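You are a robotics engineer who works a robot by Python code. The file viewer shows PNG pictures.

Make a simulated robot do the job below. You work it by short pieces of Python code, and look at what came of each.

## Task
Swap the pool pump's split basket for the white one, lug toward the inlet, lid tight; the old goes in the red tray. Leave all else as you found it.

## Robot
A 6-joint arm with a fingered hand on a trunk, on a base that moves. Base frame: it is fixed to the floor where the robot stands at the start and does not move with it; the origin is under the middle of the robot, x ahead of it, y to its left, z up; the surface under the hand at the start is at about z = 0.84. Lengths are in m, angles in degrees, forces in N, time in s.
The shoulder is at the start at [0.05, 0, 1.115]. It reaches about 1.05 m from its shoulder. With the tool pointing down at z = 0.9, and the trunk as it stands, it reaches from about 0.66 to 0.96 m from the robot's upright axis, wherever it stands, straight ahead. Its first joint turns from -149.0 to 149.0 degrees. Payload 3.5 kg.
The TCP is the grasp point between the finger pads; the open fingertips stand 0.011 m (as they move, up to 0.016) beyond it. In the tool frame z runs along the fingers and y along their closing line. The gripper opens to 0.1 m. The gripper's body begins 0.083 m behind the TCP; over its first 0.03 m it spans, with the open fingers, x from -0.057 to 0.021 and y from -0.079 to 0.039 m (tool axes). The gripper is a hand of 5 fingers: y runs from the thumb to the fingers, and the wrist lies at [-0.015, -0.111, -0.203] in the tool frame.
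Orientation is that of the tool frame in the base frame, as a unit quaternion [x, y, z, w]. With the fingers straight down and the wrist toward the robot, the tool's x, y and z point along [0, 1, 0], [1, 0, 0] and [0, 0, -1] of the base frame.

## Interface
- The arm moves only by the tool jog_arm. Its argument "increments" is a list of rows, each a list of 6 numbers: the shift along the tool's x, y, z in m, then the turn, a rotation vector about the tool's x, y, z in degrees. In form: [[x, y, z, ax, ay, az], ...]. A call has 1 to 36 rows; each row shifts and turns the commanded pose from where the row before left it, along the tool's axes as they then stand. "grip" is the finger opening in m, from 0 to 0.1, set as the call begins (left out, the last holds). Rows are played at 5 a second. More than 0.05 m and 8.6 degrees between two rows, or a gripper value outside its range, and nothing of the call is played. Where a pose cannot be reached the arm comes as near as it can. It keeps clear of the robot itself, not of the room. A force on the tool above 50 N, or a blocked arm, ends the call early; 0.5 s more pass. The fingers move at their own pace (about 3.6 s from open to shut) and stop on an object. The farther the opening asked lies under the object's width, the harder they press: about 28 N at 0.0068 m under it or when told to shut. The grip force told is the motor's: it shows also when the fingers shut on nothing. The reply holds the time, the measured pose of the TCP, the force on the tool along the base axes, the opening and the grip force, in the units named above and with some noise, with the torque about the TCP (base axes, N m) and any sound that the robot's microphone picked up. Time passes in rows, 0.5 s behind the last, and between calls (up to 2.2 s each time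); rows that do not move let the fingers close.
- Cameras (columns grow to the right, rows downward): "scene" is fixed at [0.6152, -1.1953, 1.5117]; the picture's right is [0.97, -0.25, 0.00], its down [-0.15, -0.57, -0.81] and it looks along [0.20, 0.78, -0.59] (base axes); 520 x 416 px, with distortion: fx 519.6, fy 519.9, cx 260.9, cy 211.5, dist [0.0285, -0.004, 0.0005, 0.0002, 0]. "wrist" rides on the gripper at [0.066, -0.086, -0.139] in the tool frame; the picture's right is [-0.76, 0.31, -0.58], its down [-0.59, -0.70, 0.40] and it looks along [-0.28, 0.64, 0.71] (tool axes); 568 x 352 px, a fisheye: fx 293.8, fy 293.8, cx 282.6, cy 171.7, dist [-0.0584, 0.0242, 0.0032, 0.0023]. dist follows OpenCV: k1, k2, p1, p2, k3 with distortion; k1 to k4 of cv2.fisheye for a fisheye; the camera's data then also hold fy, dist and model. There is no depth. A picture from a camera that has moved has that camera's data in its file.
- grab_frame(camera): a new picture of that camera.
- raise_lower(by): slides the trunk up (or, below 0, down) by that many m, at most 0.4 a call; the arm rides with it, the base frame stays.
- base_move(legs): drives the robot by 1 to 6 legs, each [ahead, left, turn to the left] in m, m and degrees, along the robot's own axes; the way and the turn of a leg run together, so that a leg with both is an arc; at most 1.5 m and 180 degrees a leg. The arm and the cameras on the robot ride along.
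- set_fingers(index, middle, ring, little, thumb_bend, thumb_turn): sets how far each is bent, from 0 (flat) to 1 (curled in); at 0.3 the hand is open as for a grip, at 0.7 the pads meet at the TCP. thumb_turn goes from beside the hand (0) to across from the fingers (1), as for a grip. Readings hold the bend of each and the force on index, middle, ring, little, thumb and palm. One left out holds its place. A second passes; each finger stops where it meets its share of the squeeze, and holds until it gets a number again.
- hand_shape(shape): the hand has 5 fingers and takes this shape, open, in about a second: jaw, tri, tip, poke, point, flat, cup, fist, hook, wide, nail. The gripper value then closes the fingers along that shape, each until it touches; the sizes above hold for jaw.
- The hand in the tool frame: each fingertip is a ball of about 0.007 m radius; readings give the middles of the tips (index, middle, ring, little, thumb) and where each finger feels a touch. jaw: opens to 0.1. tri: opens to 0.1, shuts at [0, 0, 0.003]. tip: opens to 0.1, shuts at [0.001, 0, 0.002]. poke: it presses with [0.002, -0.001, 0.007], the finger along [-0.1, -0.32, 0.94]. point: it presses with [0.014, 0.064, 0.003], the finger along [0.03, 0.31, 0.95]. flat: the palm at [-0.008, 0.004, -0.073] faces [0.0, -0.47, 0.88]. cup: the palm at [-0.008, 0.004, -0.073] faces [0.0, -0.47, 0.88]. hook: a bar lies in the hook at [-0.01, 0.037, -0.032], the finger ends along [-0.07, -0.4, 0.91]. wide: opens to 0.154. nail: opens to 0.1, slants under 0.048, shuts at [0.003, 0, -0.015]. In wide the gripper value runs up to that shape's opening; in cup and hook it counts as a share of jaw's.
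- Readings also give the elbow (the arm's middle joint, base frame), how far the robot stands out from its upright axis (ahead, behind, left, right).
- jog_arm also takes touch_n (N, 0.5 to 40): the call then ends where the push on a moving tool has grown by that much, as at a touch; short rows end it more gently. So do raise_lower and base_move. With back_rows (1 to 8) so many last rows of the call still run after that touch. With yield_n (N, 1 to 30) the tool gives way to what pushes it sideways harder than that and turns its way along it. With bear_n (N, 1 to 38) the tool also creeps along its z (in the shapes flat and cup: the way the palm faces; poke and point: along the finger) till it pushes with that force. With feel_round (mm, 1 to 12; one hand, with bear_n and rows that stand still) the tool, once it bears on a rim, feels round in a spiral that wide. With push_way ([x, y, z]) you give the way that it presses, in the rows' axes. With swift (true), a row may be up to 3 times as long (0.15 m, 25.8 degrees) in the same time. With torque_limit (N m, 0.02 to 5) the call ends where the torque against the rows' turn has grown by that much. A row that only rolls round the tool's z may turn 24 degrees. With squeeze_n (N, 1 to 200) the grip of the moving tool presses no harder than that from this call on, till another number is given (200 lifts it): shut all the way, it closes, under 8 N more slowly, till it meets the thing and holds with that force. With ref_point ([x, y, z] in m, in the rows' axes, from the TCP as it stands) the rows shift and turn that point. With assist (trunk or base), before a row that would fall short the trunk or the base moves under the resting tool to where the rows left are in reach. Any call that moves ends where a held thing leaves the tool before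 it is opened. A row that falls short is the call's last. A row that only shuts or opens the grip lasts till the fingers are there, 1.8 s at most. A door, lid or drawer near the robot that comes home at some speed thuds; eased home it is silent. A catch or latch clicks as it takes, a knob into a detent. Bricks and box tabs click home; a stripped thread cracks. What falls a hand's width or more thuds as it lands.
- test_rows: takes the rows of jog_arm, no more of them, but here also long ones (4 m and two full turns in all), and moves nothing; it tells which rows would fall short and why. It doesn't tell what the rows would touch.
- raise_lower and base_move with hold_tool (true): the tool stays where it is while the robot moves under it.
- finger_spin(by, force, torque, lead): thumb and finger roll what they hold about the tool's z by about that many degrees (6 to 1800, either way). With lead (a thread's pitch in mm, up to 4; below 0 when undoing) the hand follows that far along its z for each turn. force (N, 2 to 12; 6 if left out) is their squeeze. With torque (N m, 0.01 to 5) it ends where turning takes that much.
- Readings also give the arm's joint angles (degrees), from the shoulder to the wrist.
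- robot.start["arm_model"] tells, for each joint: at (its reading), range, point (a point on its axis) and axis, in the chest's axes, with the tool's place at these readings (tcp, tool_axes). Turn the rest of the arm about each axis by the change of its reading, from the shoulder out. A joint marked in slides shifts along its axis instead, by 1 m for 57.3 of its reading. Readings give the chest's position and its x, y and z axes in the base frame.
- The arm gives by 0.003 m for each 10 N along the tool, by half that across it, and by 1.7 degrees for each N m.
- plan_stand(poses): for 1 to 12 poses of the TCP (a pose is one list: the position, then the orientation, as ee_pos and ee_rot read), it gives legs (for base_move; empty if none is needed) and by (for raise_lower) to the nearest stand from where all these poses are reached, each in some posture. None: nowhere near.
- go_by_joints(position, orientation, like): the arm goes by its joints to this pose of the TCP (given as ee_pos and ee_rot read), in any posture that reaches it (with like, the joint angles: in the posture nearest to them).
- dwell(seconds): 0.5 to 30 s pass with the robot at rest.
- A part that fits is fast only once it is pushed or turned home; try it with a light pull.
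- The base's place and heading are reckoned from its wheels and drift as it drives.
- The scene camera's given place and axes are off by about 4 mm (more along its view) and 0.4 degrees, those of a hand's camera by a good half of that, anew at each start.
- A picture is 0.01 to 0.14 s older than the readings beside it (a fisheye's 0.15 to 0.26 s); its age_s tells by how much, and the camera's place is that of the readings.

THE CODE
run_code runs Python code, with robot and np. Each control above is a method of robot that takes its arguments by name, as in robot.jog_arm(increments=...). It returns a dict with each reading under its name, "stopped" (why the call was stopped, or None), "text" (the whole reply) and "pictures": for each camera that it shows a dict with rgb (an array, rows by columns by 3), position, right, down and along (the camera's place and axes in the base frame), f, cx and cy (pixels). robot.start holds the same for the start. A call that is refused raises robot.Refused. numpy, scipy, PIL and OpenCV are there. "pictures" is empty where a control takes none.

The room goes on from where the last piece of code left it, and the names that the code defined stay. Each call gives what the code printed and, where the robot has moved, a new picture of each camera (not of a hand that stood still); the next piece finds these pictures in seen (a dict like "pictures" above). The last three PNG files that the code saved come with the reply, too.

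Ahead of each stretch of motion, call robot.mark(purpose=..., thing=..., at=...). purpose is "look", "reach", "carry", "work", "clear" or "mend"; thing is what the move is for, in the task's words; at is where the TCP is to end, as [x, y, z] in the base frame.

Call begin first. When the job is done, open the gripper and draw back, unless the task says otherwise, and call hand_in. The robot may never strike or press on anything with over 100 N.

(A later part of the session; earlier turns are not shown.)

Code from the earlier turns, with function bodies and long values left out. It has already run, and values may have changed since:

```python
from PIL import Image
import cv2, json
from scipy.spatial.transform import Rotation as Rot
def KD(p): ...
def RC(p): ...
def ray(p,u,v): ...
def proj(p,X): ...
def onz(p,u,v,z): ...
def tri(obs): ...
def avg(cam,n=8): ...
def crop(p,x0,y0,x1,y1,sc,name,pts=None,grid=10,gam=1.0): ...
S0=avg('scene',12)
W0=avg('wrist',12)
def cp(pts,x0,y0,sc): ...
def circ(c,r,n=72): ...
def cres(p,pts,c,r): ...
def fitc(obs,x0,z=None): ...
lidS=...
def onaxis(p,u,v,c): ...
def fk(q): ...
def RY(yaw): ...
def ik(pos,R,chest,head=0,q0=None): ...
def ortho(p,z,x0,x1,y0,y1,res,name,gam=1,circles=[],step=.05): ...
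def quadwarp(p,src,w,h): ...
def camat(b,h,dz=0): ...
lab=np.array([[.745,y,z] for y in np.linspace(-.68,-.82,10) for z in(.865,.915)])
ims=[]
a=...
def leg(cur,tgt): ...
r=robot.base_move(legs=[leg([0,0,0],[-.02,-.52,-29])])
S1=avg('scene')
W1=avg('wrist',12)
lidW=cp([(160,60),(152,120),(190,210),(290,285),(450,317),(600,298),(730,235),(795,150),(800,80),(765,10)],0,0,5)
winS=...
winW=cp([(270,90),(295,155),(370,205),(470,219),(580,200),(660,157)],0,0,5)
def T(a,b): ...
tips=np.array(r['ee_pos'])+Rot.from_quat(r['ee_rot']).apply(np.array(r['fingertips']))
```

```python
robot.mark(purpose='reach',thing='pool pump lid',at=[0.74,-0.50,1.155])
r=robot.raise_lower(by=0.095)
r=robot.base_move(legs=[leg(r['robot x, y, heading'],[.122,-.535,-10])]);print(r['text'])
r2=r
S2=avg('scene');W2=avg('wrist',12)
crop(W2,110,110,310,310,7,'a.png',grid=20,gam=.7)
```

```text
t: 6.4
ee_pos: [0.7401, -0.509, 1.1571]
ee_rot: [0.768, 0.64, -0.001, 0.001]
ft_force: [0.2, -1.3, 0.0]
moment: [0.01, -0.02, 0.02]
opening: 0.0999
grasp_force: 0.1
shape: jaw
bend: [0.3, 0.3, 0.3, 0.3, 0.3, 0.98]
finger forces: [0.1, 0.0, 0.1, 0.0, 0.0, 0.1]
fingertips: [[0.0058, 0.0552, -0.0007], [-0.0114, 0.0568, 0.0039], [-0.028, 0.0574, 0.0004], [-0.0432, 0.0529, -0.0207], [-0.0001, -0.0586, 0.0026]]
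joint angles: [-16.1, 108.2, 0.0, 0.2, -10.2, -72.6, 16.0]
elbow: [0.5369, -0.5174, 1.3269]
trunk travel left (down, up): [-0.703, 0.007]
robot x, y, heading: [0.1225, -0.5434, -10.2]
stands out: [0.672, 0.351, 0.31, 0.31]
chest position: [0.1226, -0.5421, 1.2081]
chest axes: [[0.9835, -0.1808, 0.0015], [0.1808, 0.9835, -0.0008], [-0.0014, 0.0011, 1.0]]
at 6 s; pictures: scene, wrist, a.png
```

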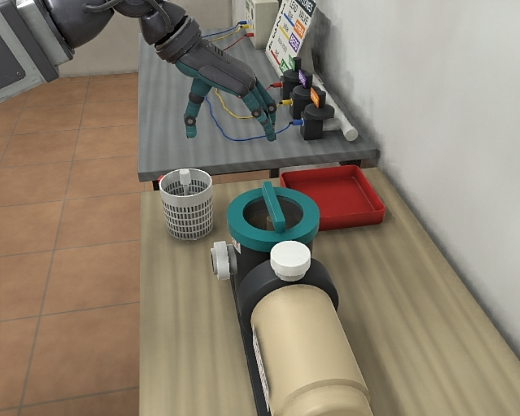

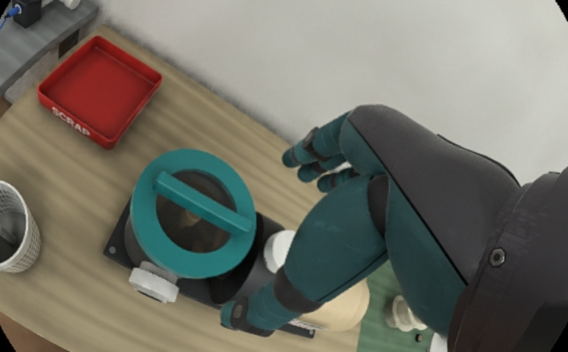

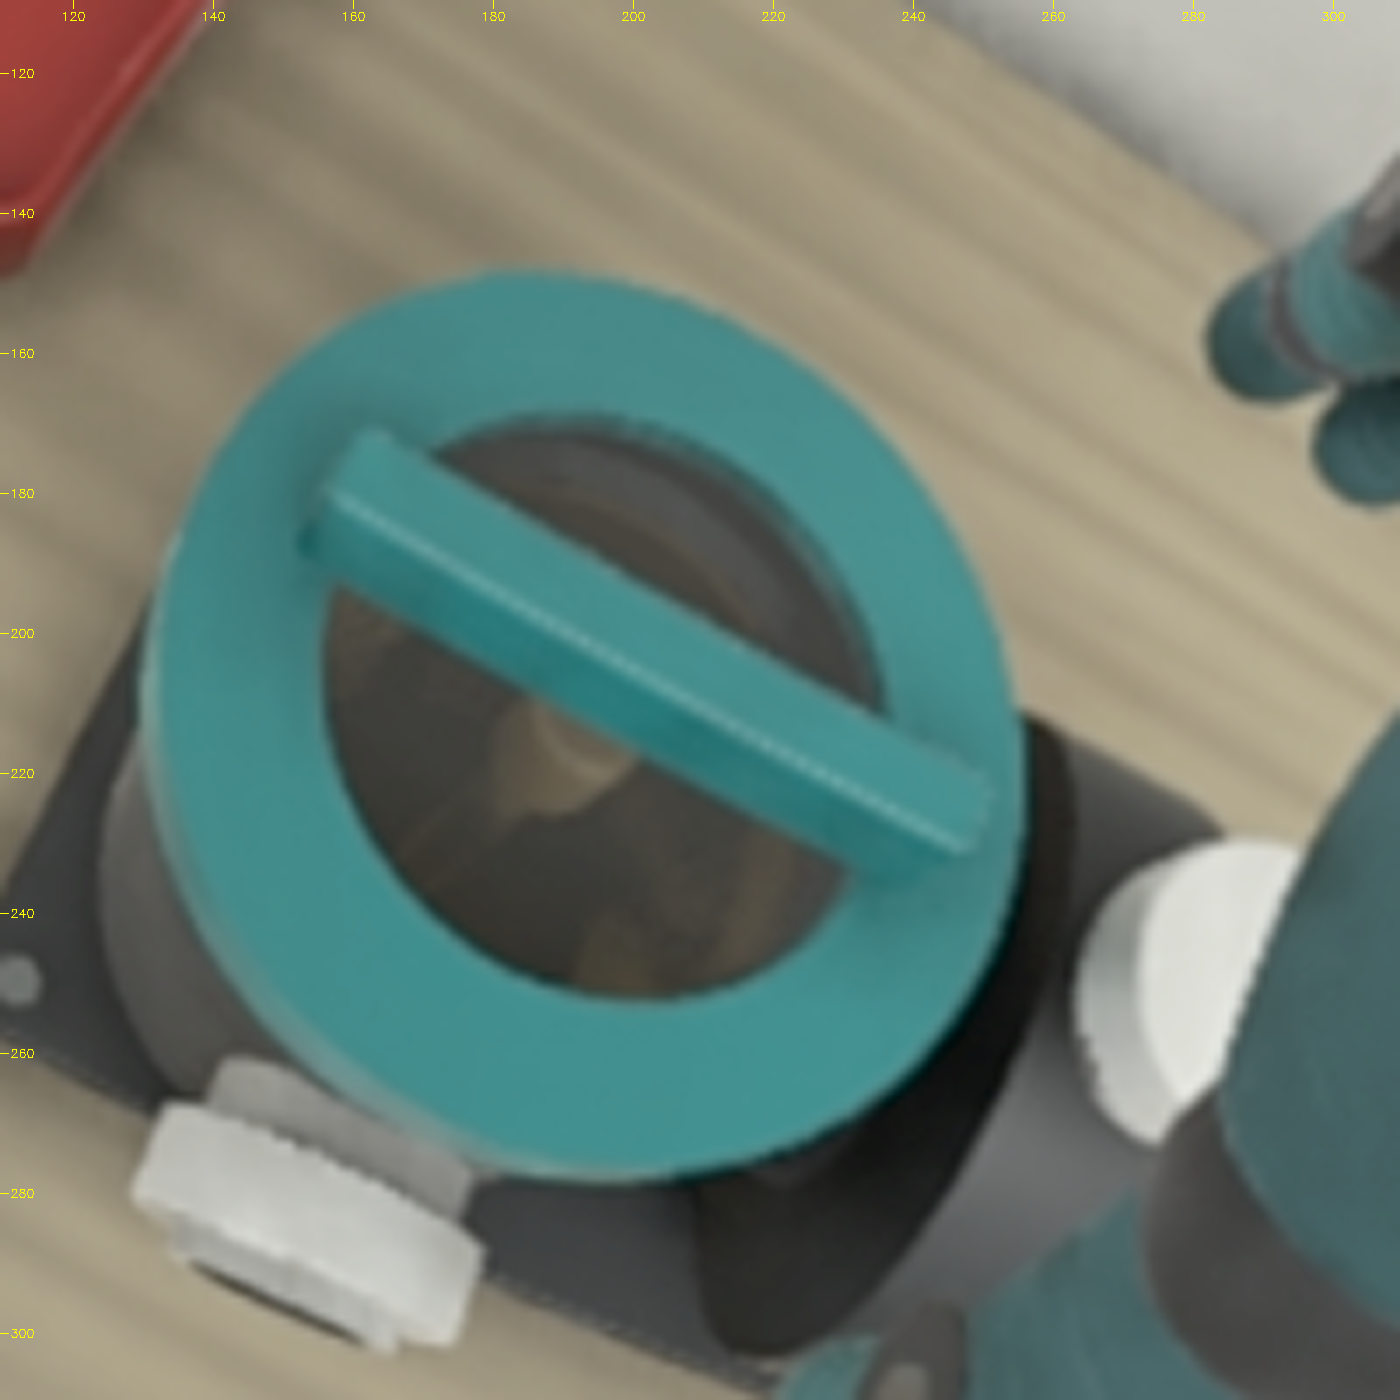

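```python
lidW2=cp([(540,268),(700,303),(850,405),(960,545),(1020,720),(1020,890),(950,1035),(800,1138),(630,1168),(480,1138),(330,1040),(220,895),(160,700),(185,540),(260,395),(390,297)],110,110,7)
winW2=cp([(570,410),(700,440),(820,540),(885,680),(830,905),(750,978),(640,1002),(520,978),(410,890),(340,770),(322,650),(470,432)],110,110,7)
for nm,o in(('S+2',[(S0,lidS),(W2,lidW2)]),('1+2',[(W1,lidW),(W2,lidW2)]),('w S+2',[(S0,winS),(W2,winW2)]),('w 1+2',[(W1,winW),(W2,winW2)])):
    print(nm,fitc(o,[.82,-.48,.98,.08]))
for z in(.975,.98,.985,.99): print(z,fitc([(W2,lidW2)],[.82,-.48,z,.08],z),fitc([(W2,winW2)],[.82,-.48,z,.08],z))
e=[onz(W2,*q,1.008) for q in cp([(327,492),(968,852),(372,425),(995,790)],110,110,7)];print(e,np.mean(e,0));d=e[0]-e[1];print(np.degrees(np.arctan2(d[1],d[0]))-90)
e=[onz(S0,*q,1.008) for q in cp([(262,160),(535,925)],250,175,20)];d=e[0]-e[1];print(e,np.degrees(np.arctan2(d[1],d[0]))-90)
def tipsw(r): return np.array(r['ee_pos'])+Rot.from_quat(r['ee_rot']).apply(np.array(r['fingertips']))
crop(S2,175,80,295,155,12,'a.png',pts=proj(S2,tipsw(r2)),gam=.7)
crop(W2,200,110,400,350,5,'b.png',pts=proj(W2,tipsw(r2)),gam=.7,grid=20)
ortho(W2,.80,.5,1.25,-.9,0,.0008,'c.png');
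```

```text
S+2 (array([ 0.8103, -0.5019,  0.9887,  0.0795]), np.float64(4.457938020965433))
1+2 (array([ 0.805 , -0.5025,  0.9886,  0.0782]), np.float64(0.9003765114201796))
w S+2 (array([ 0.8104, -0.501 ,  0.9896,  0.0525]), np.float64(4.524570351459704))
w 1+2 (array([ 0.8053, -0.5018,  0.9884,  0.0512]), np.float64(0.6483880468355538))
0.975 (array([ 0.8109, -0.5053,  0.9856,  0.0821]), np.float64(0.8032339059252969)) (array([ 0.8112, -0.5046,  0.9697,  0.0536]), np.float64(0.5099007274302417))
0.98 (array([ 0.8086, -0.5041,  0.98  ,  0.0808]), np.float64(0.7906598009512631)) (array([ 0.8089, -0.5035,  0.9747,  0.0528]), np.float64(0.5019185620049879))
0.985 (array([ 0.8064, -0.503 ,  0.985 ,  0.0795]), np.float64(0.7780856943188307)) (array([ 0.8066, -0.5023,  0.985 ,  0.052 ]), np.float64(0.4939363965778746))
0.99 (array([ 0.8041, -0.5018,  0.99  ,  0.0782]), np.float64(0.7655115873912962)) (array([ 0.8044, -0.5012,  0.99  ,  0.0511]), np.float64(0.4859542317300533))
[array([ 0.8046, -0.4424,  1.008 ]), array([ 0.7969, -0.5615,  1.008 ]), array([ 0.8186, -0.4445,  1.008 ]), array([ 0.8096, -0.5637,  1.008 ])] [ 0.8074 -0.503   1.008 ]
-3.6881552769660857
[array([ 0.8158, -0.4355,  1.008 ]), array([ 0.8081, -0.5515,  1.008 ])] -3.7934189478006743
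at 6 s; pictures: a.png, b.png, c.png
```

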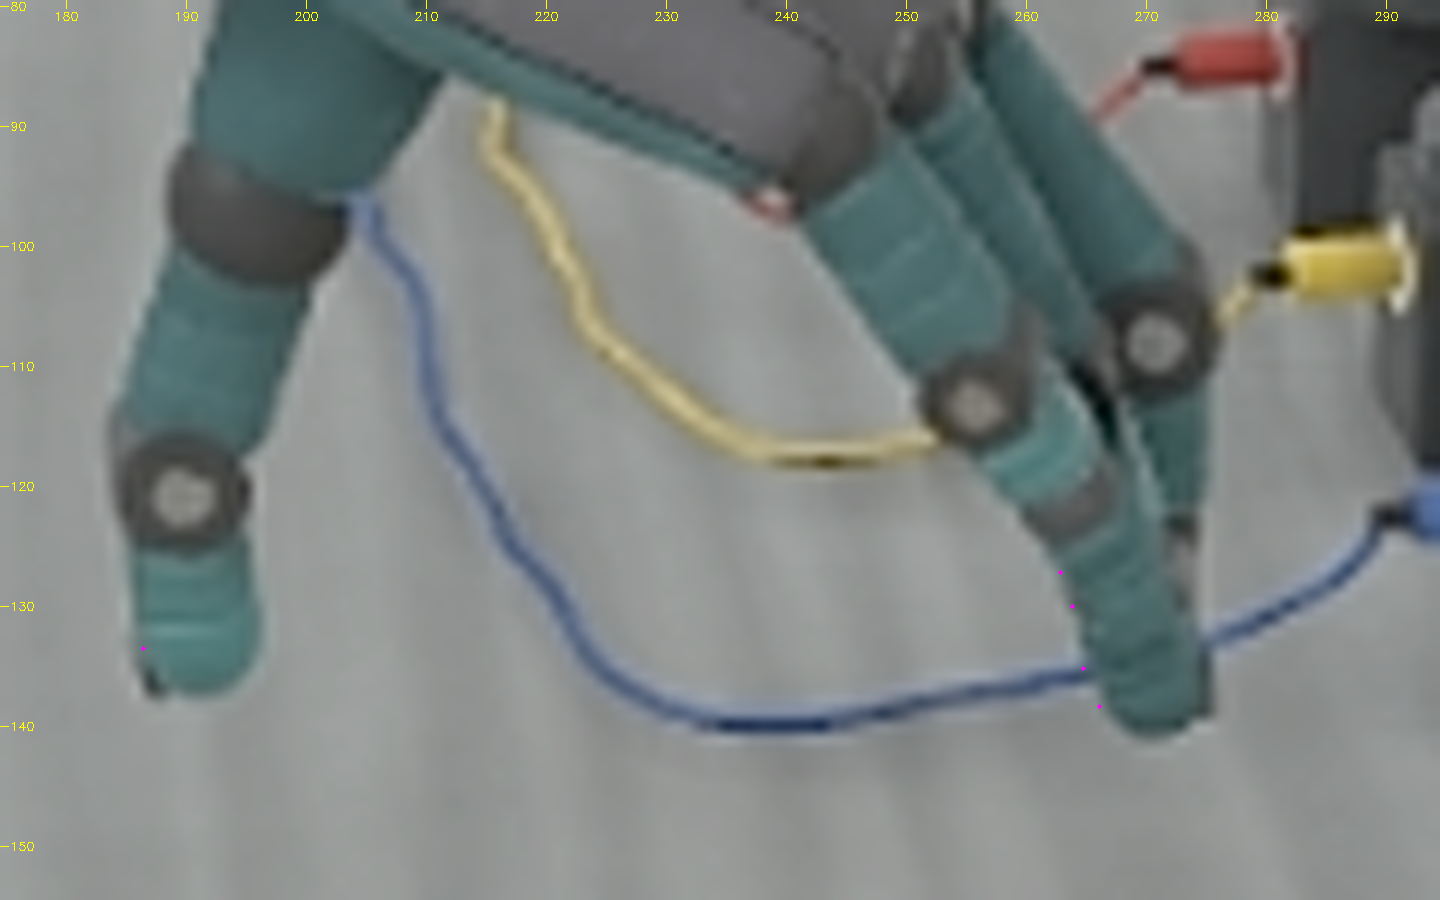

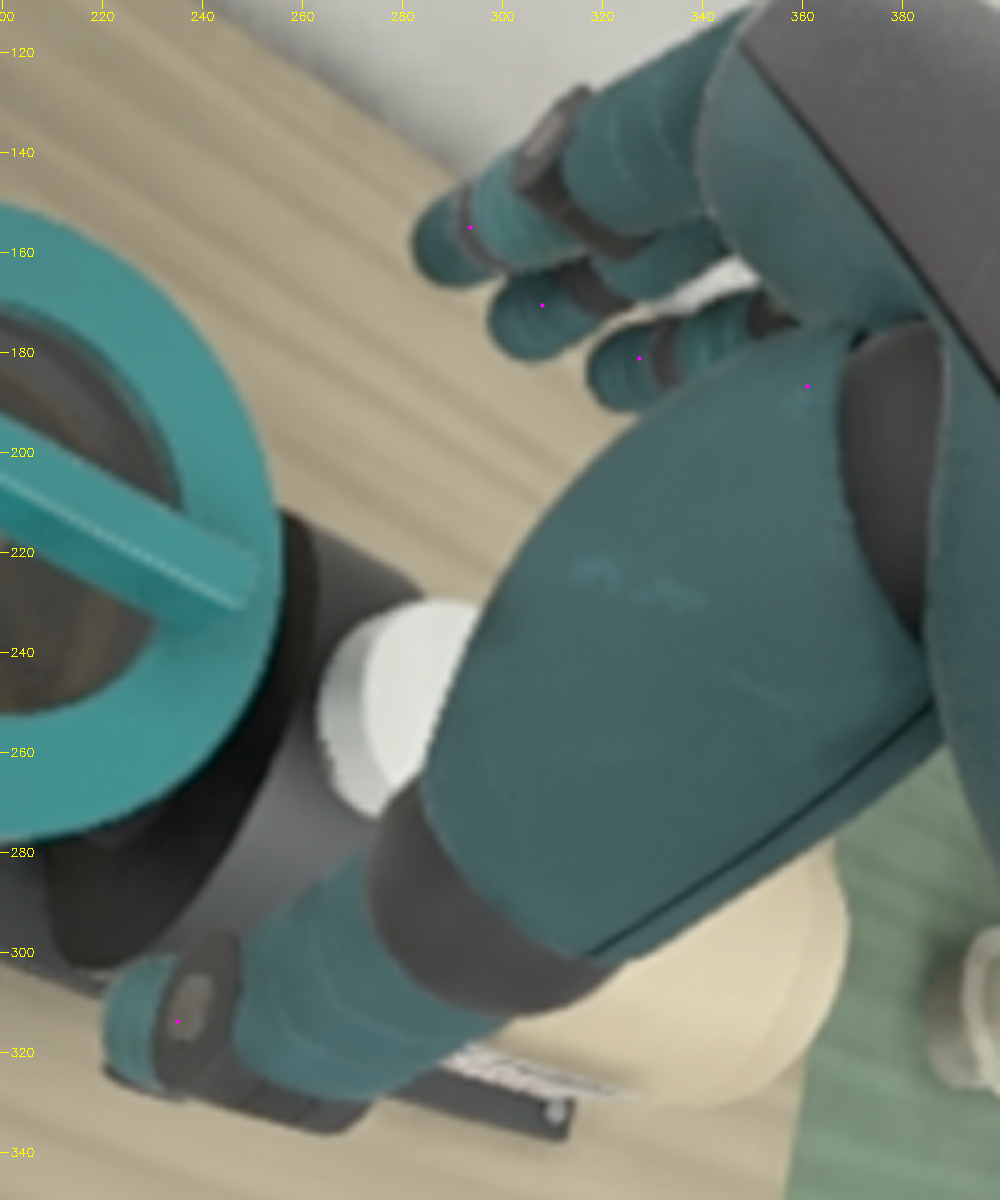

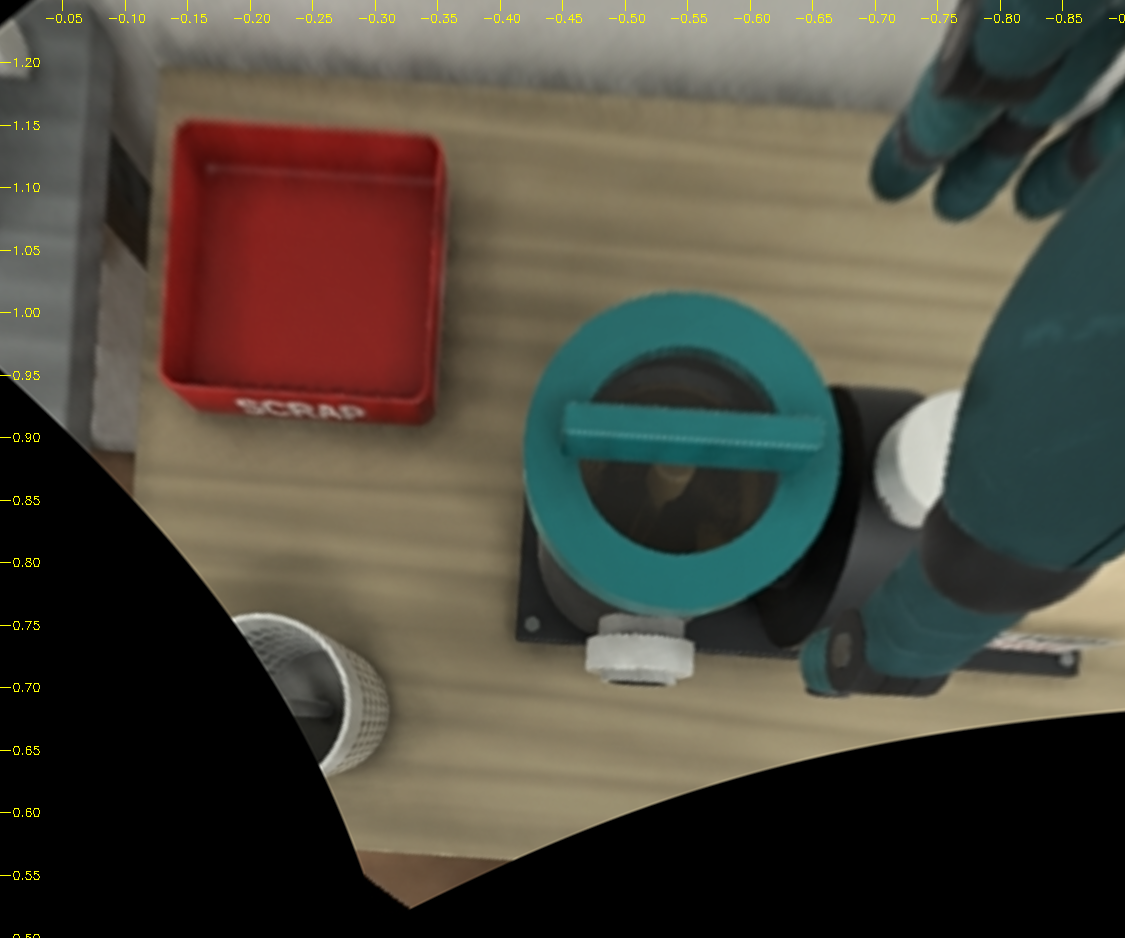

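```python
from scipy.interpolate import PchipInterpolator
last=r2
def pose(r=None):
    r=r or last; return np.array(r['ee_pos'],float),Rot.from_quat(r['ee_rot']).as_matrix()
def yawof(R): return np.degrees(np.arctan2(R[1,1],R[0,1]))
def brief(r):
    p,R=pose(r)
    print('t',r['t'],'pos',p,'yaw %.1f'%yawof(R),'zax',R[:,2],'F',r['ft_force'],'M',r['moment'],'open',r['opening'],'gf',r['grasp_force'],'ff',r['finger forces'],'stop',r['stopped'])
    print('  q',r['joint angles'],'chest',r['chest position'],{k:v for k,v in r.items() if k not in robot.start})
def rows_to(poses,start=None):
    p,R=start or pose();rows=[]
    for pn,Rn in poses:
        rows.append([*map(float,R.T@(np.array(pn)-p)),*map(float,np.degrees(Rot.from_matrix(R.T@Rn).as_rotvec()))]);p,R=np.array(pn),Rn
    return rows
def path(wps,blend=.04,v=.04,w=7.5,start=None):
    # wps: [x,y,z,yaw]; rounded corners, eased ends
    p,R=start or pose();P=[np.r_[p,yawof(R)]]+[np.array(x,float) for x in wps]
    pts=[P[0]]
    for i in range(1,len(P)-1):
        a,b,c=P[i-1],P[i],P[i+1]
        fa=min(.5,blend/max(np.linalg.norm((b-a)[:3]),1e-6));fc=min(.5,blend/max(np.linalg.norm((c-b)[:3]),1e-6))
        A=b+(a-b)*fa;C=b+(c-b)*fc
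        pts+=[(1-t)**2*A+2*t*(1-t)*b+t*t*C for t in np.linspace(0,1,20)]
    pts=np.array(pts+[P[-1]]);d=np.diff(pts,axis=0)
    s=np.r_[0,np.cumsum(np.maximum(np.linalg.norm(d[:,:3],axis=1)/v,np.abs(d[:,3])/w)+1e-9)]
    n=max(2,int(np.ceil(s[-1]+2.0)));sp=np.minimum(1,np.minimum(np.arange(1,n+1),np.arange(n,0,-1))/3)
    u=np.cumsum(sp)/sp.sum()*s[-1]
    Q=np.c_[[np.interp(u,s,pts[:,k]) for k in range(4)]].T
    return [(q[:3],RY(q[3])) for q in Q]
def jog(rows,**k):
    global last
    last=robot.jog_arm(increments=rows,**k);brief(last);return last
def go(wps,blend=.04,v=.04,w=7.5,**k): return jog(rows_to(path(wps,blend,v,w)),**k)
Z=[0.]*6
def SC(n=8):
    p=avg('scene',n);p['cx']+=4.5;p['cy']-=1.7;return p
POT=np.array([.808,-.5025])
rows=rows_to(path([[*POT,1.06,-3.7],[*POT,1.02,-3.7]],v=.025))
print(len(rows),robot.test_rows(increments=rows)['text'])
robot.mark(purpose='reach',thing='pool pump lid',at=[*map(float,POT),1.002])
r3=jog(rows,grip=0.04);print(r3['fingertips'])
S3=SC();W3=avg('wrist')
crop(S3,215,140,335,260,10,'a.png',pts=np.r_[proj(S3,tipsw(r3)),proj(S3,circ([*POT,.987],.08))],gam=.7)
crop(W3,100,60,420,352,4,'b.png',pts=np.r_[proj(W3,tipsw(r3)),proj(W3,circ([*POT,.987],.08)),proj(W3,circ([*POT,.987],.052))],gam=.7,grid=20)
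```

```text
9 every row is in reach
fingertips at the last pose, as now bent (base frame): [[0.866, -0.503, 1.019], [0.867, -0.52, 1.015], [0.865, -0.537, 1.019], [0.86, -0.552, 1.04], [0.753, -0.502, 1.016]]
t 8.6 pos [ 0.8102 -0.506   1.0198] yaw -3.8 zax [ 0.0002  0.0057 -1.    ] F [0.5, 0.3, -0.5] M [-0.03, -0.04, 0.03] open 0.0398 gf 0.0 ff [0.0, 0.0, 0.0, 0.0, 0.0, 0.0] stop None
  q [-14.5, 91.6, 0.0, 2.7, -5.5, -55.0, 9.6] chest [0.1225, -0.5419, 1.209] {"joints allow a turn about the tool's z of": [110.0, -130.0]}
[[0.0059, 0.026, 0.0036], [-0.0112, 0.027, 0.0045], [-0.0268, 0.0286, 0.0016], [-0.044, 0.0305, -0.0122], [0.0008, -0.0283, 0.0025]]
at 9 s; pictures: scene, wrist, a.png, b.png
```

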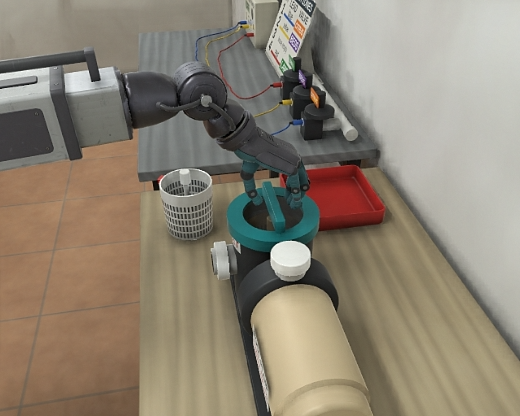

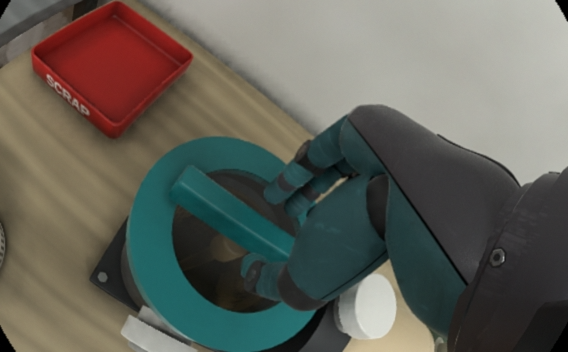

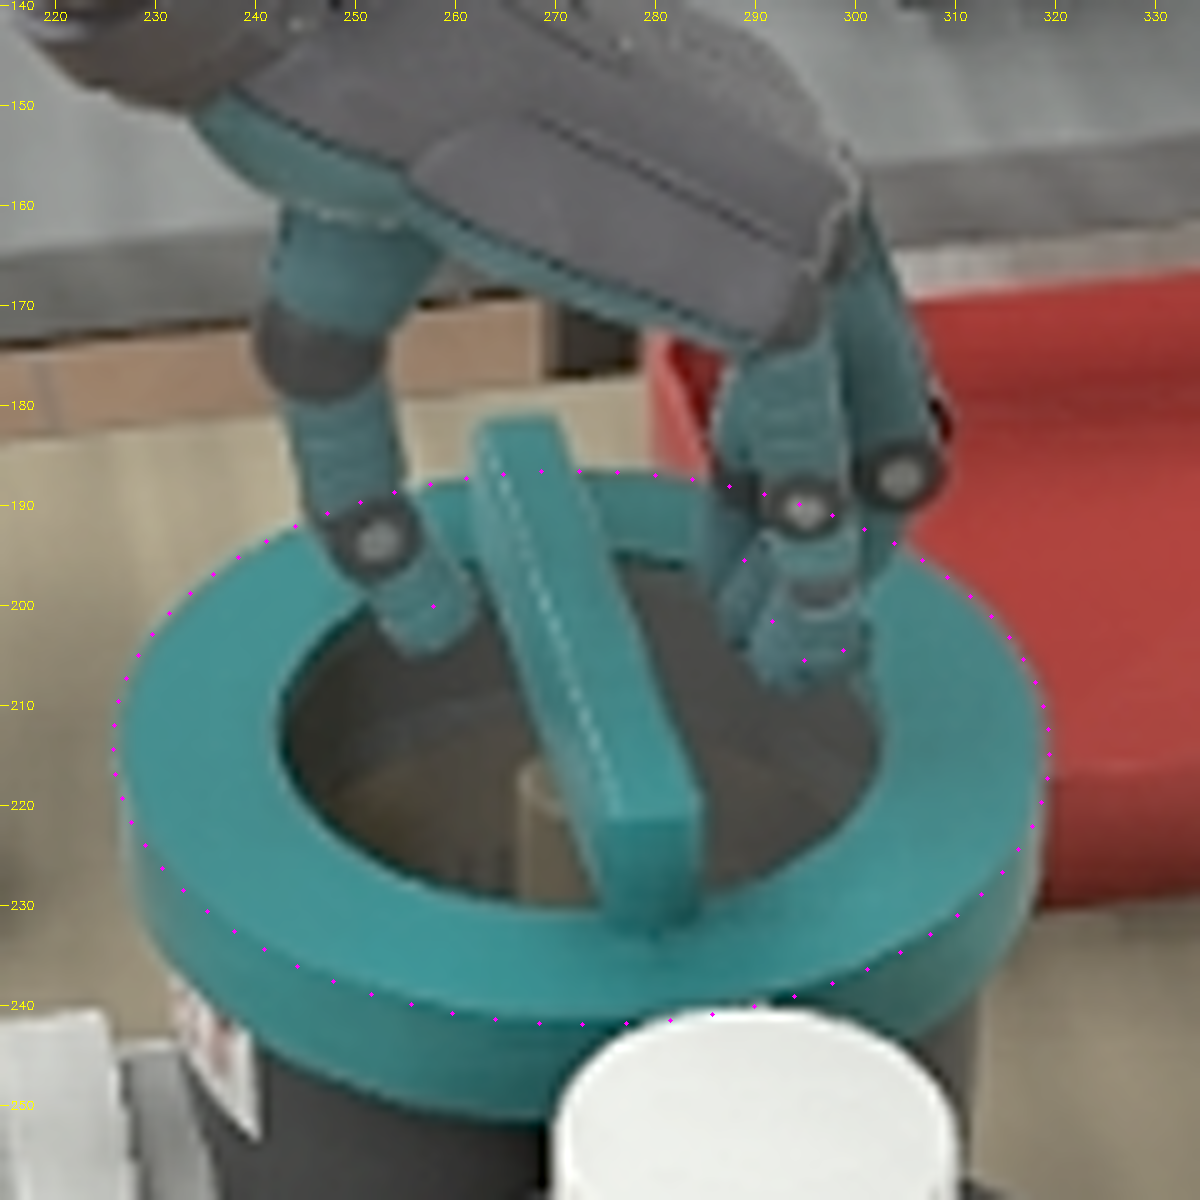

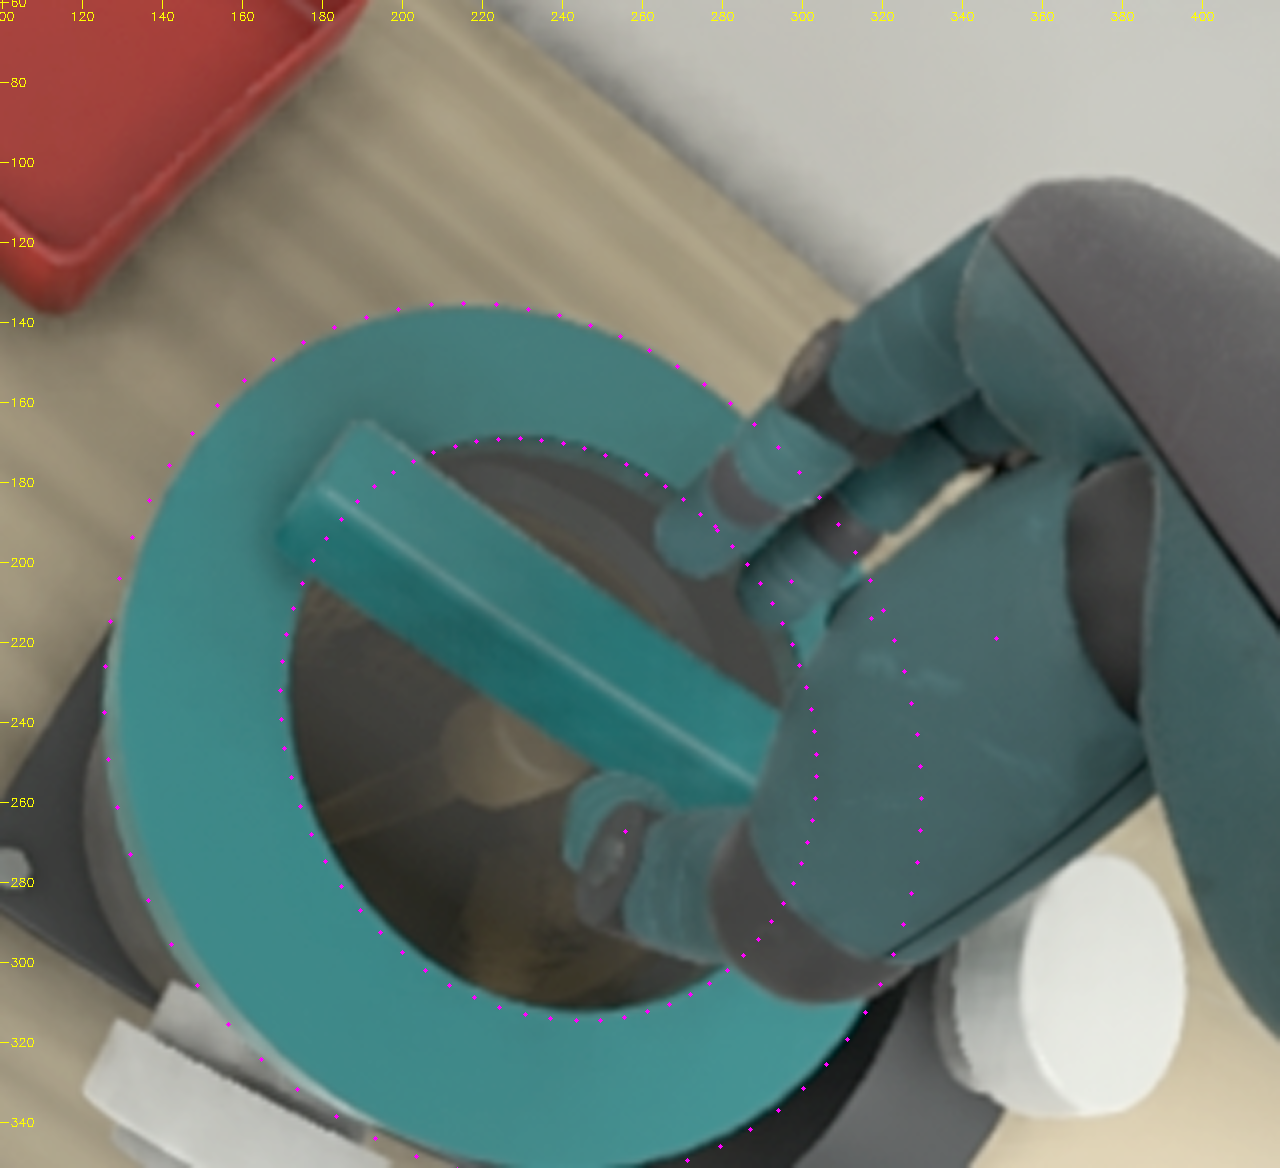

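```python
lidW3=cp([(470,305),(600,327),(720,397),(350,326),(240,402),(165,510),(122,640),(122,770),(160,910),(240,1030),(350,1120),(460,1160),(680,1155),(780,1105),(860,1012)],100,60,4)
winW3=cp([(520,437),(620,460),(690,505),(440,450),(310,585),(289,680),(305,790),(365,900),(470,985),(580,1011),(680,993),(720,968)],100,60,4)
def wc(p,r,off):
    q=dict(p);q['position']=p['position']+pose(r)[1]@np.array(off);return q
for off in([0,0,0],[0,.0015,-.001]):
    a,b=wc(W2,r2,off),wc(W3,r3,off)
    print(fitc([(a,lidW2),(b,lidW3)],[.82,-.48,.98,.08]),fitc([(a,winW2),(b,winW3)],[.82,-.48,.98,.08]))
    for z in(.98,.985,.99): print('  ',z,fitc([(b,lidW3)],[.82,-.48,z,.08],z)[0],fitc([(a,lidW2)],[.82,-.48,z,.08],z)[0],fitc([(S3,lidS)],[.82,-.48,z,.08],z)[0])
print(r3['text'])
g=robot.grab_frame(camera='wrist');print(g.keys(),g['text'])
```

```text
(array([ 0.8073, -0.5029,  0.9862,  0.0791]), np.float64(1.3291533066334695)) (array([ 0.8084, -0.5028,  0.9847,  0.0519]), np.float64(1.3634941913485135))
   0.98 [ 0.8119 -0.5059  1.0222  0.0824] [ 0.8086 -0.5041  0.98    0.0808] [ 0.8112 -0.4927  0.98    0.0813]
   0.985 [ 0.8096 -0.5039  1.0055  0.0801] [ 0.8064 -0.503   0.985   0.0795] [ 0.8093 -0.4993  0.985   0.0805]
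   0.99 [ 0.8072 -0.502   2.3656  0.0778] [ 0.8041 -0.5018  0.99    0.0782] [ 0.8075 -0.5059  0.99    0.0798]
(array([ 0.8088, -0.5031,  0.987 ,  0.0792]), np.float64(1.3312753834415827)) (array([ 0.8101, -0.5031,  0.9853,  0.052 ]), np.float64(1.3625939113798347))
   0.98 [ 0.8139 -0.5064  2.3471  0.0828] [ 0.8105 -0.5046  0.9802  0.0811] [ 0.8112 -0.4927  0.98    0.0813]
   0.985 [ 0.8115 -0.5044  0.9957  0.0805] [ 0.8083 -0.5035  0.985   0.0798] [ 0.8093 -0.4993  0.985   0.0805]
   0.99 [ 0.8092 -0.5025  0.9902  0.0782] [ 0.806  -0.5023  0.99    0.0785] [ 0.8075 -0.5059  0.99    0.0798]
t: 8.6
ee_pos: [0.8102, -0.506, 1.0198]
ee_rot: [0.73, 0.683, 0.002, -0.002]
ft_force: [0.5, 0.3, -0.5]
moment: [-0.03, -0.04, 0.03]
opening: 0.0398
grasp_force: 0.0
shape: jaw
bend: [0.54, 0.54, 0.54, 0.53, 0.54, 1.0]
finger forces: [0.0, 0.0, 0.0, 0.0, 0.0, 0.0]
fingertips: [[0.0059, 0.026, 0.0036], [-0.0112, 0.027, 0.0045], [-0.0268, 0.0286, 0.0016], [-0.044, 0.0305, -0.0122], [0.0008, -0.0283, 0.0025]]
joint angles: [-14.5, 91.6, 0.0, 2.7, -5.5, -55.0, 9.6]
elbow: [0.5998, -0.5218, 1.2202]
joints allow a turn about the tool's z of: [110.0, -130.0]
trunk travel left (down, up): [-0.703, 0.007]
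robot x, y, heading: [0.1223, -0.5434, -10.3]
stands out: [0.729, 0.351, 0.31, 0.31]
chest position: [0.1225, -0.5419, 1.209]
chest axes: [[0.9833, -0.182, 0.0007], [0.182, 0.9833, -0.001], [-0.0005, 0.0011, 1.0]]
dict_keys(['stopped', 'text', 'taken', 'pictures']) taken
at 9 s; pictures: none, as the robot has not moved
```

```python
POT=np.array([.809,-.5025])
r=go([[*POT,1.0005,-3.7]],v=.012,touch_n=5,grip=.03)
r=jog([Z]*5,grip=0.0);print(r['text'])
r4=r;S4=SC()
crop(S4,215,140,335,260,10,'a.png',pts=np.r_[proj(S4,tipsw(r))],gam=.7)
```

```text
t 10.0 pos [ 0.8084 -0.5025  1.0011] yaw -3.8 zax [-0.0016 -0.007  -1.    ] F [0.1, 0.0, -0.7] M [-0.01, 0.02, 0.02] open 0.0298 gf 0.0 ff [0.0, 0.0, 0.0, 0.0, 0.0, 0.0] stop None
  q [-15.1, 89.5, 0.0, 2.7, -6.6, -53.2, 10.6] chest [0.1224, -0.5419, 1.209] {"joints allow a turn about the tool's z of": [120.0, -130.0]}
t 12.1 pos [ 0.8101 -0.5027  1.0002] yaw -3.6 zax [-0.0015 -0.0042 -1.    ] F [3.9, -3.3, 0.1] M [-0.03, 0.03, 0.12] open 0.0047 gf 28.2 ff [17.0, 8.0, 4.3, 2.8, 28.0, 0.0] stop None
  q [-15.0, 89.5, 0.0, 2.7, -6.5, -53.1, 10.2] chest [0.1228, -0.5423, 1.2089] {'mean force': [2.13, -1.1, 0.26], 'touch': [[0.0115, 0.0071, 0.003], [-0.0097, 0.0073, 0.004], [-0.0282, 0.0075, 0.0012], [-0.042, 0.0072, -0.0113], [0.002, -0.0091, 0.0024]], "joints allow a turn about the tool's z of": [120.0, -130.0]}
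t: 12.1
ee_pos: [0.8101, -0.5027, 1.0002]
ee_rot: [0.729, 0.685, -0.002, 0.001]
ft_force: [3.9, -3.3, 0.1]
mean force: [2.13, -1.1, 0.26]
moment: [-0.03, 0.03, 0.12]
opening: 0.0047
grasp_force: 28.2
shape: jaw
bend: [0.66, 0.66, 0.66, 0.68, 0.65, 1.0]
finger forces: [17.0, 8.0, 4.3, 2.8, 28.0, 0.0]
fingertips: [[0.0107, 0.0108, 0.0037], [-0.0098, 0.0123, 0.0041], [-0.0274, 0.012, 0.0009], [-0.0421, 0.0117, -0.0106], [0.0024, -0.0128, 0.0027]]
touch: [[0.0115, 0.0071, 0.003], [-0.0097, 0.0073, 0.004], [-0.0282, 0.0075, 0.0012], [-0.042, 0.0072, -0.0113], [0.002, -0.0091, 0.0024]]
joint angles: [-15.0, 89.5, 0.0, 2.7, -6.5, -53.1, 10.2]
elbow: [0.599, -0.5178, 1.206]
joints allow a turn about the tool's z of: [120.0, -130.0]
trunk travel left (down, up): [-0.703, 0.007]
robot x, y, heading: [0.1223, -0.5434, -10.3]
stands out: [0.718, 0.351, 0.31, 0.31]
chest position: [0.1228, -0.5423, 1.2089]
chest axes: [[0.9833, -0.182, 0.0003], [0.182, 0.9833, -0.0007], [-0.0002, 0.0007, 1.0]]
at 12 s; pictures: scene, wrist, a.png
```

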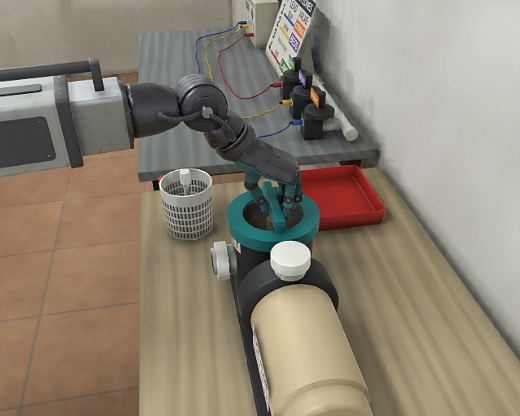

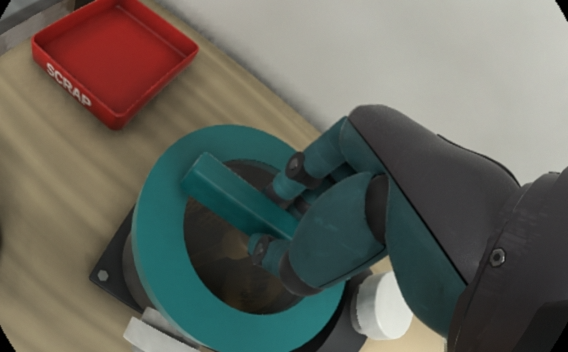

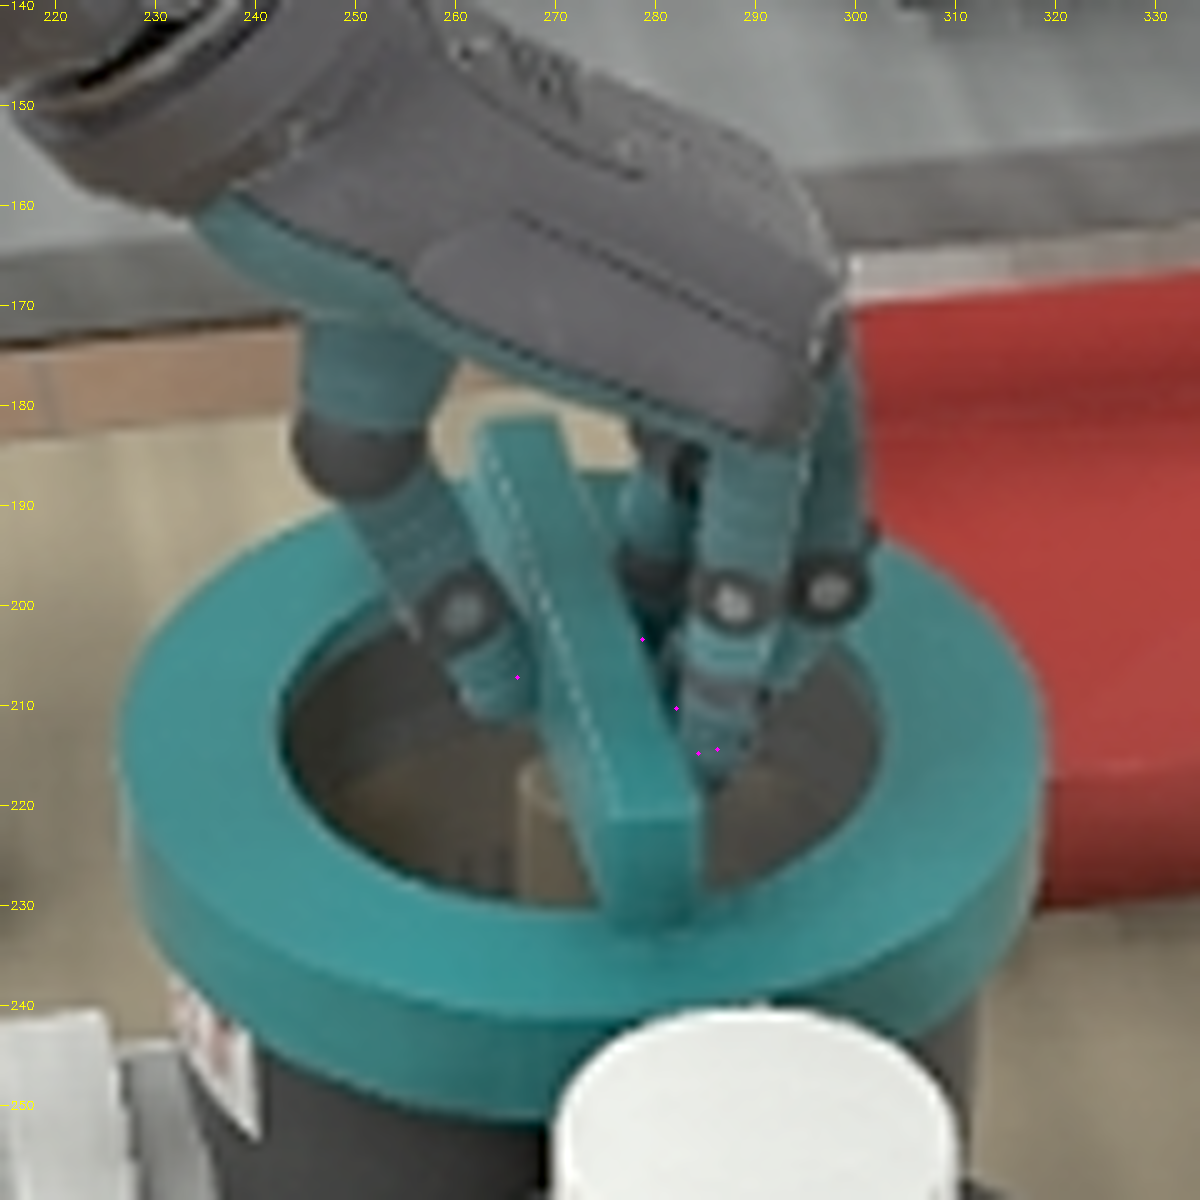

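```python
robot.mark(purpose='work',thing='pool pump lid',at=[*map(float,POT),1.001])
r=jog([[0,0,-.00005,0,0,-a] for a in(3,4,5,6,6,6)],torque_limit=2.0);print(r['fingertips'])
S5=SC();W5=avg('wrist',4)
ortho(S5,1.008,.70,.92,-.62,-.38,.0003,'a.png',circles=[(*POT,.06)]);
```

```text
t 13.8 pos [ 0.8084 -0.5041  1.001 ] yaw 26.1 zax [ 0.003  -0.0066 -1.    ] F [3.2, -5.3, 0.5] M [0.07, 0.09, -0.33] open 0.0079 gf 28.0 ff [27.2, 3.1, 0.0, 0.0, 26.8, 0.1] stop None
  q [-9.0, 89.5, 0.0, 3.6, 19.0, -57.1, -33.5] chest [0.1221, -0.5425, 1.2084] {'touch': [[0.0065, 0.012, 0.0027], [-0.0092, 0.004, 0.0027], None, None, [0.0053, -0.0071, 0.0022]], "joints allow a turn about the tool's z of": [150.0, -100.0]}
[[0.004, 0.0151, 0.0037], [-0.011, 0.0085, 0.0028], [-0.0268, 0.0039, -0.0015], [-0.0416, 0.0072, -0.0125], [0.0071, -0.0107, 0.0017]]
at 14 s; pictures: scene, wrist, a.png
```

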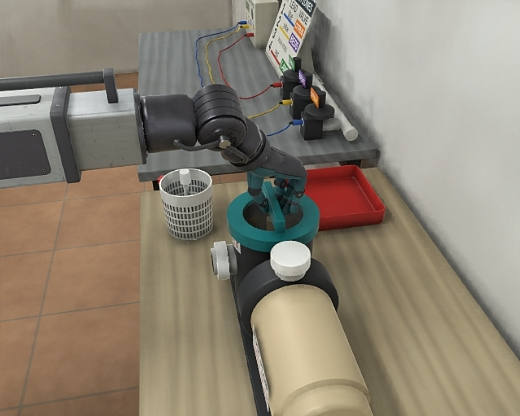

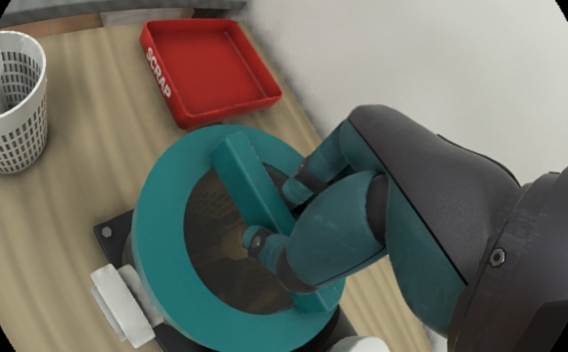

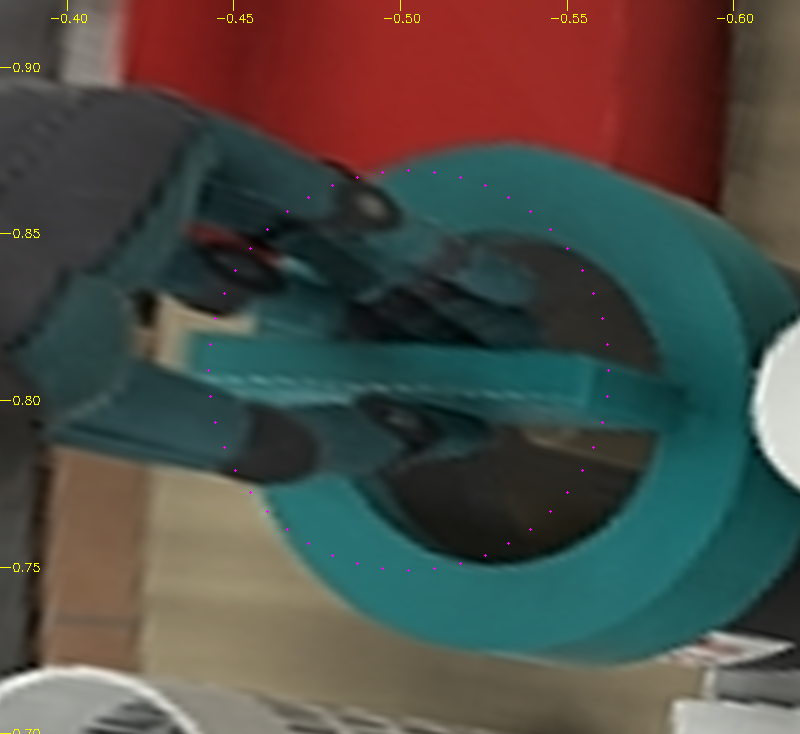

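```python
def bardir(yaw): return RY(yaw)[:2,0]
tg=POT+.040*bardir(-3.7)+.001*RY(-3.7)[:2,1]
robot.mark(purpose='mend',thing='pool pump lid',at=[*map(float,tg),1.0005])
r=go([[*POT,1.001,10],[*tg,1.0005,-3.7]],v=.016,w=7,grip=.032)
r=jog([Z]*3,grip=0.0);print(r['fingertips'])
```

```text
t 16.9 pos [ 0.8134 -0.4599  0.9999] yaw -3.6 zax [-0.0014  0.0015 -1.    ] F [0.6, 0.6, 0.7] M [0.02, 0.01, 0.01] open 0.0345 gf 0.1 ff [0.0, 0.1, 0.0, 0.0, 0.1, 0.1] stop None
  q [-19.3, 89.5, 0.0, 3.2, -9.1, -53.7, 15.5] chest [0.1222, -0.542, 1.2078] {"joints allow a turn about the tool's z of": [110.0, -140.0]}
t 19.6 pos [ 0.8116 -0.4606  1.0012] yaw -3.2 zax [-0.0042  0.0015 -1.    ] F [-0.8, -1.9, 0.1] M [-0.01, 0.02, 0.11] open 0.0083 gf 28.1 ff [13.6, 7.3, 2.7, 2.5, 26.4, 0.0] stop None
  q [-19.2, 89.5, 0.0, 3.2, -8.7, -53.7, 15.0] chest [0.1222, -0.5423, 1.2077] {'mean force': [0.76, 0.04, 0.47], 'touch': [[0.0073, 0.0078, 0.0031], [-0.0096, 0.007, 0.0041], [-0.0278, 0.0068, 0.0002], [-0.042, 0.0073, -0.0107], [0.0005, -0.0093, 0.0018]], "joints allow a turn about the tool's z of": [110.0, -140.0]}
[[0.0081, 0.011, 0.0028], [-0.0101, 0.0115, 0.0027], [-0.028, 0.0117, 0.0001], [-0.0422, 0.0105, -0.0111], [0.0003, -0.0136, 0.002]]
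at 20 s; pictures: scene, wrist
```

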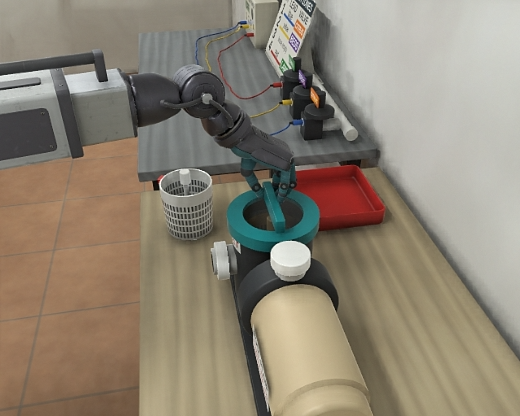

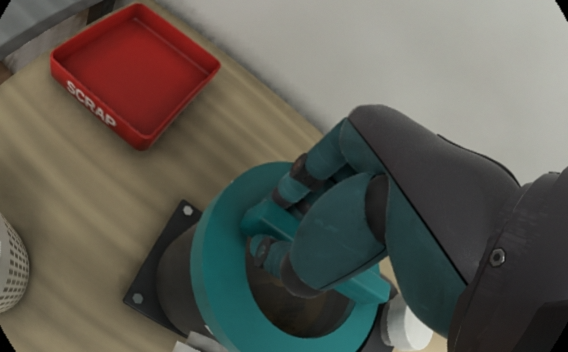

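```python
robot.mark(purpose='work',thing='pool pump lid',at=[*map(float,POT+.042*bardir(21)),1.001])
REF=[-.042,-.001,0]
r=jog([[0,0,-.00005,0,0,-a] for a in(2,3,3,4,4,4,4)],ref_point=REF);print(r['fingertips'])
S5=SC(4)
ortho(S5,1.008,.70,.92,-.62,-.38,.0003,'a.png',circles=[(*POT,.06)]);
```

```text
t 21.5 pos [ 0.8041 -0.463   0.9997] yaw 20.4 zax [ 0.0046  0.0066 -1.    ] F [20.0, 1.9, 0.7] M [-0.04, -0.1, 0.0] open 0.0096 gf 27.9 ff [20.5, 19.7, 1.9, 0.0, 16.3, 0.0] stop None
  q [-14.1, 89.5, 0.0, 2.8, 12.8, -53.9, -20.8] chest [0.1256, -0.5418, 1.2082] {'touch': [[0.0046, 0.0181, -0.0118], [-0.0101, 0.0127, 0.007], [-0.0251, 0.0058, -0.0007], None, [0.0019, -0.001, 0.0003]], "joints allow a turn about the tool's z of": [140.0, -110.0]}
[[0.0005, 0.0208, 0.0043], [-0.0136, 0.0154, 0.0042], [-0.0266, 0.0118, -0.0011], [-0.0422, 0.0089, -0.013], [0.0043, -0.005, -0.0005]]
at 21 s; pictures: scene, wrist, a.png
```

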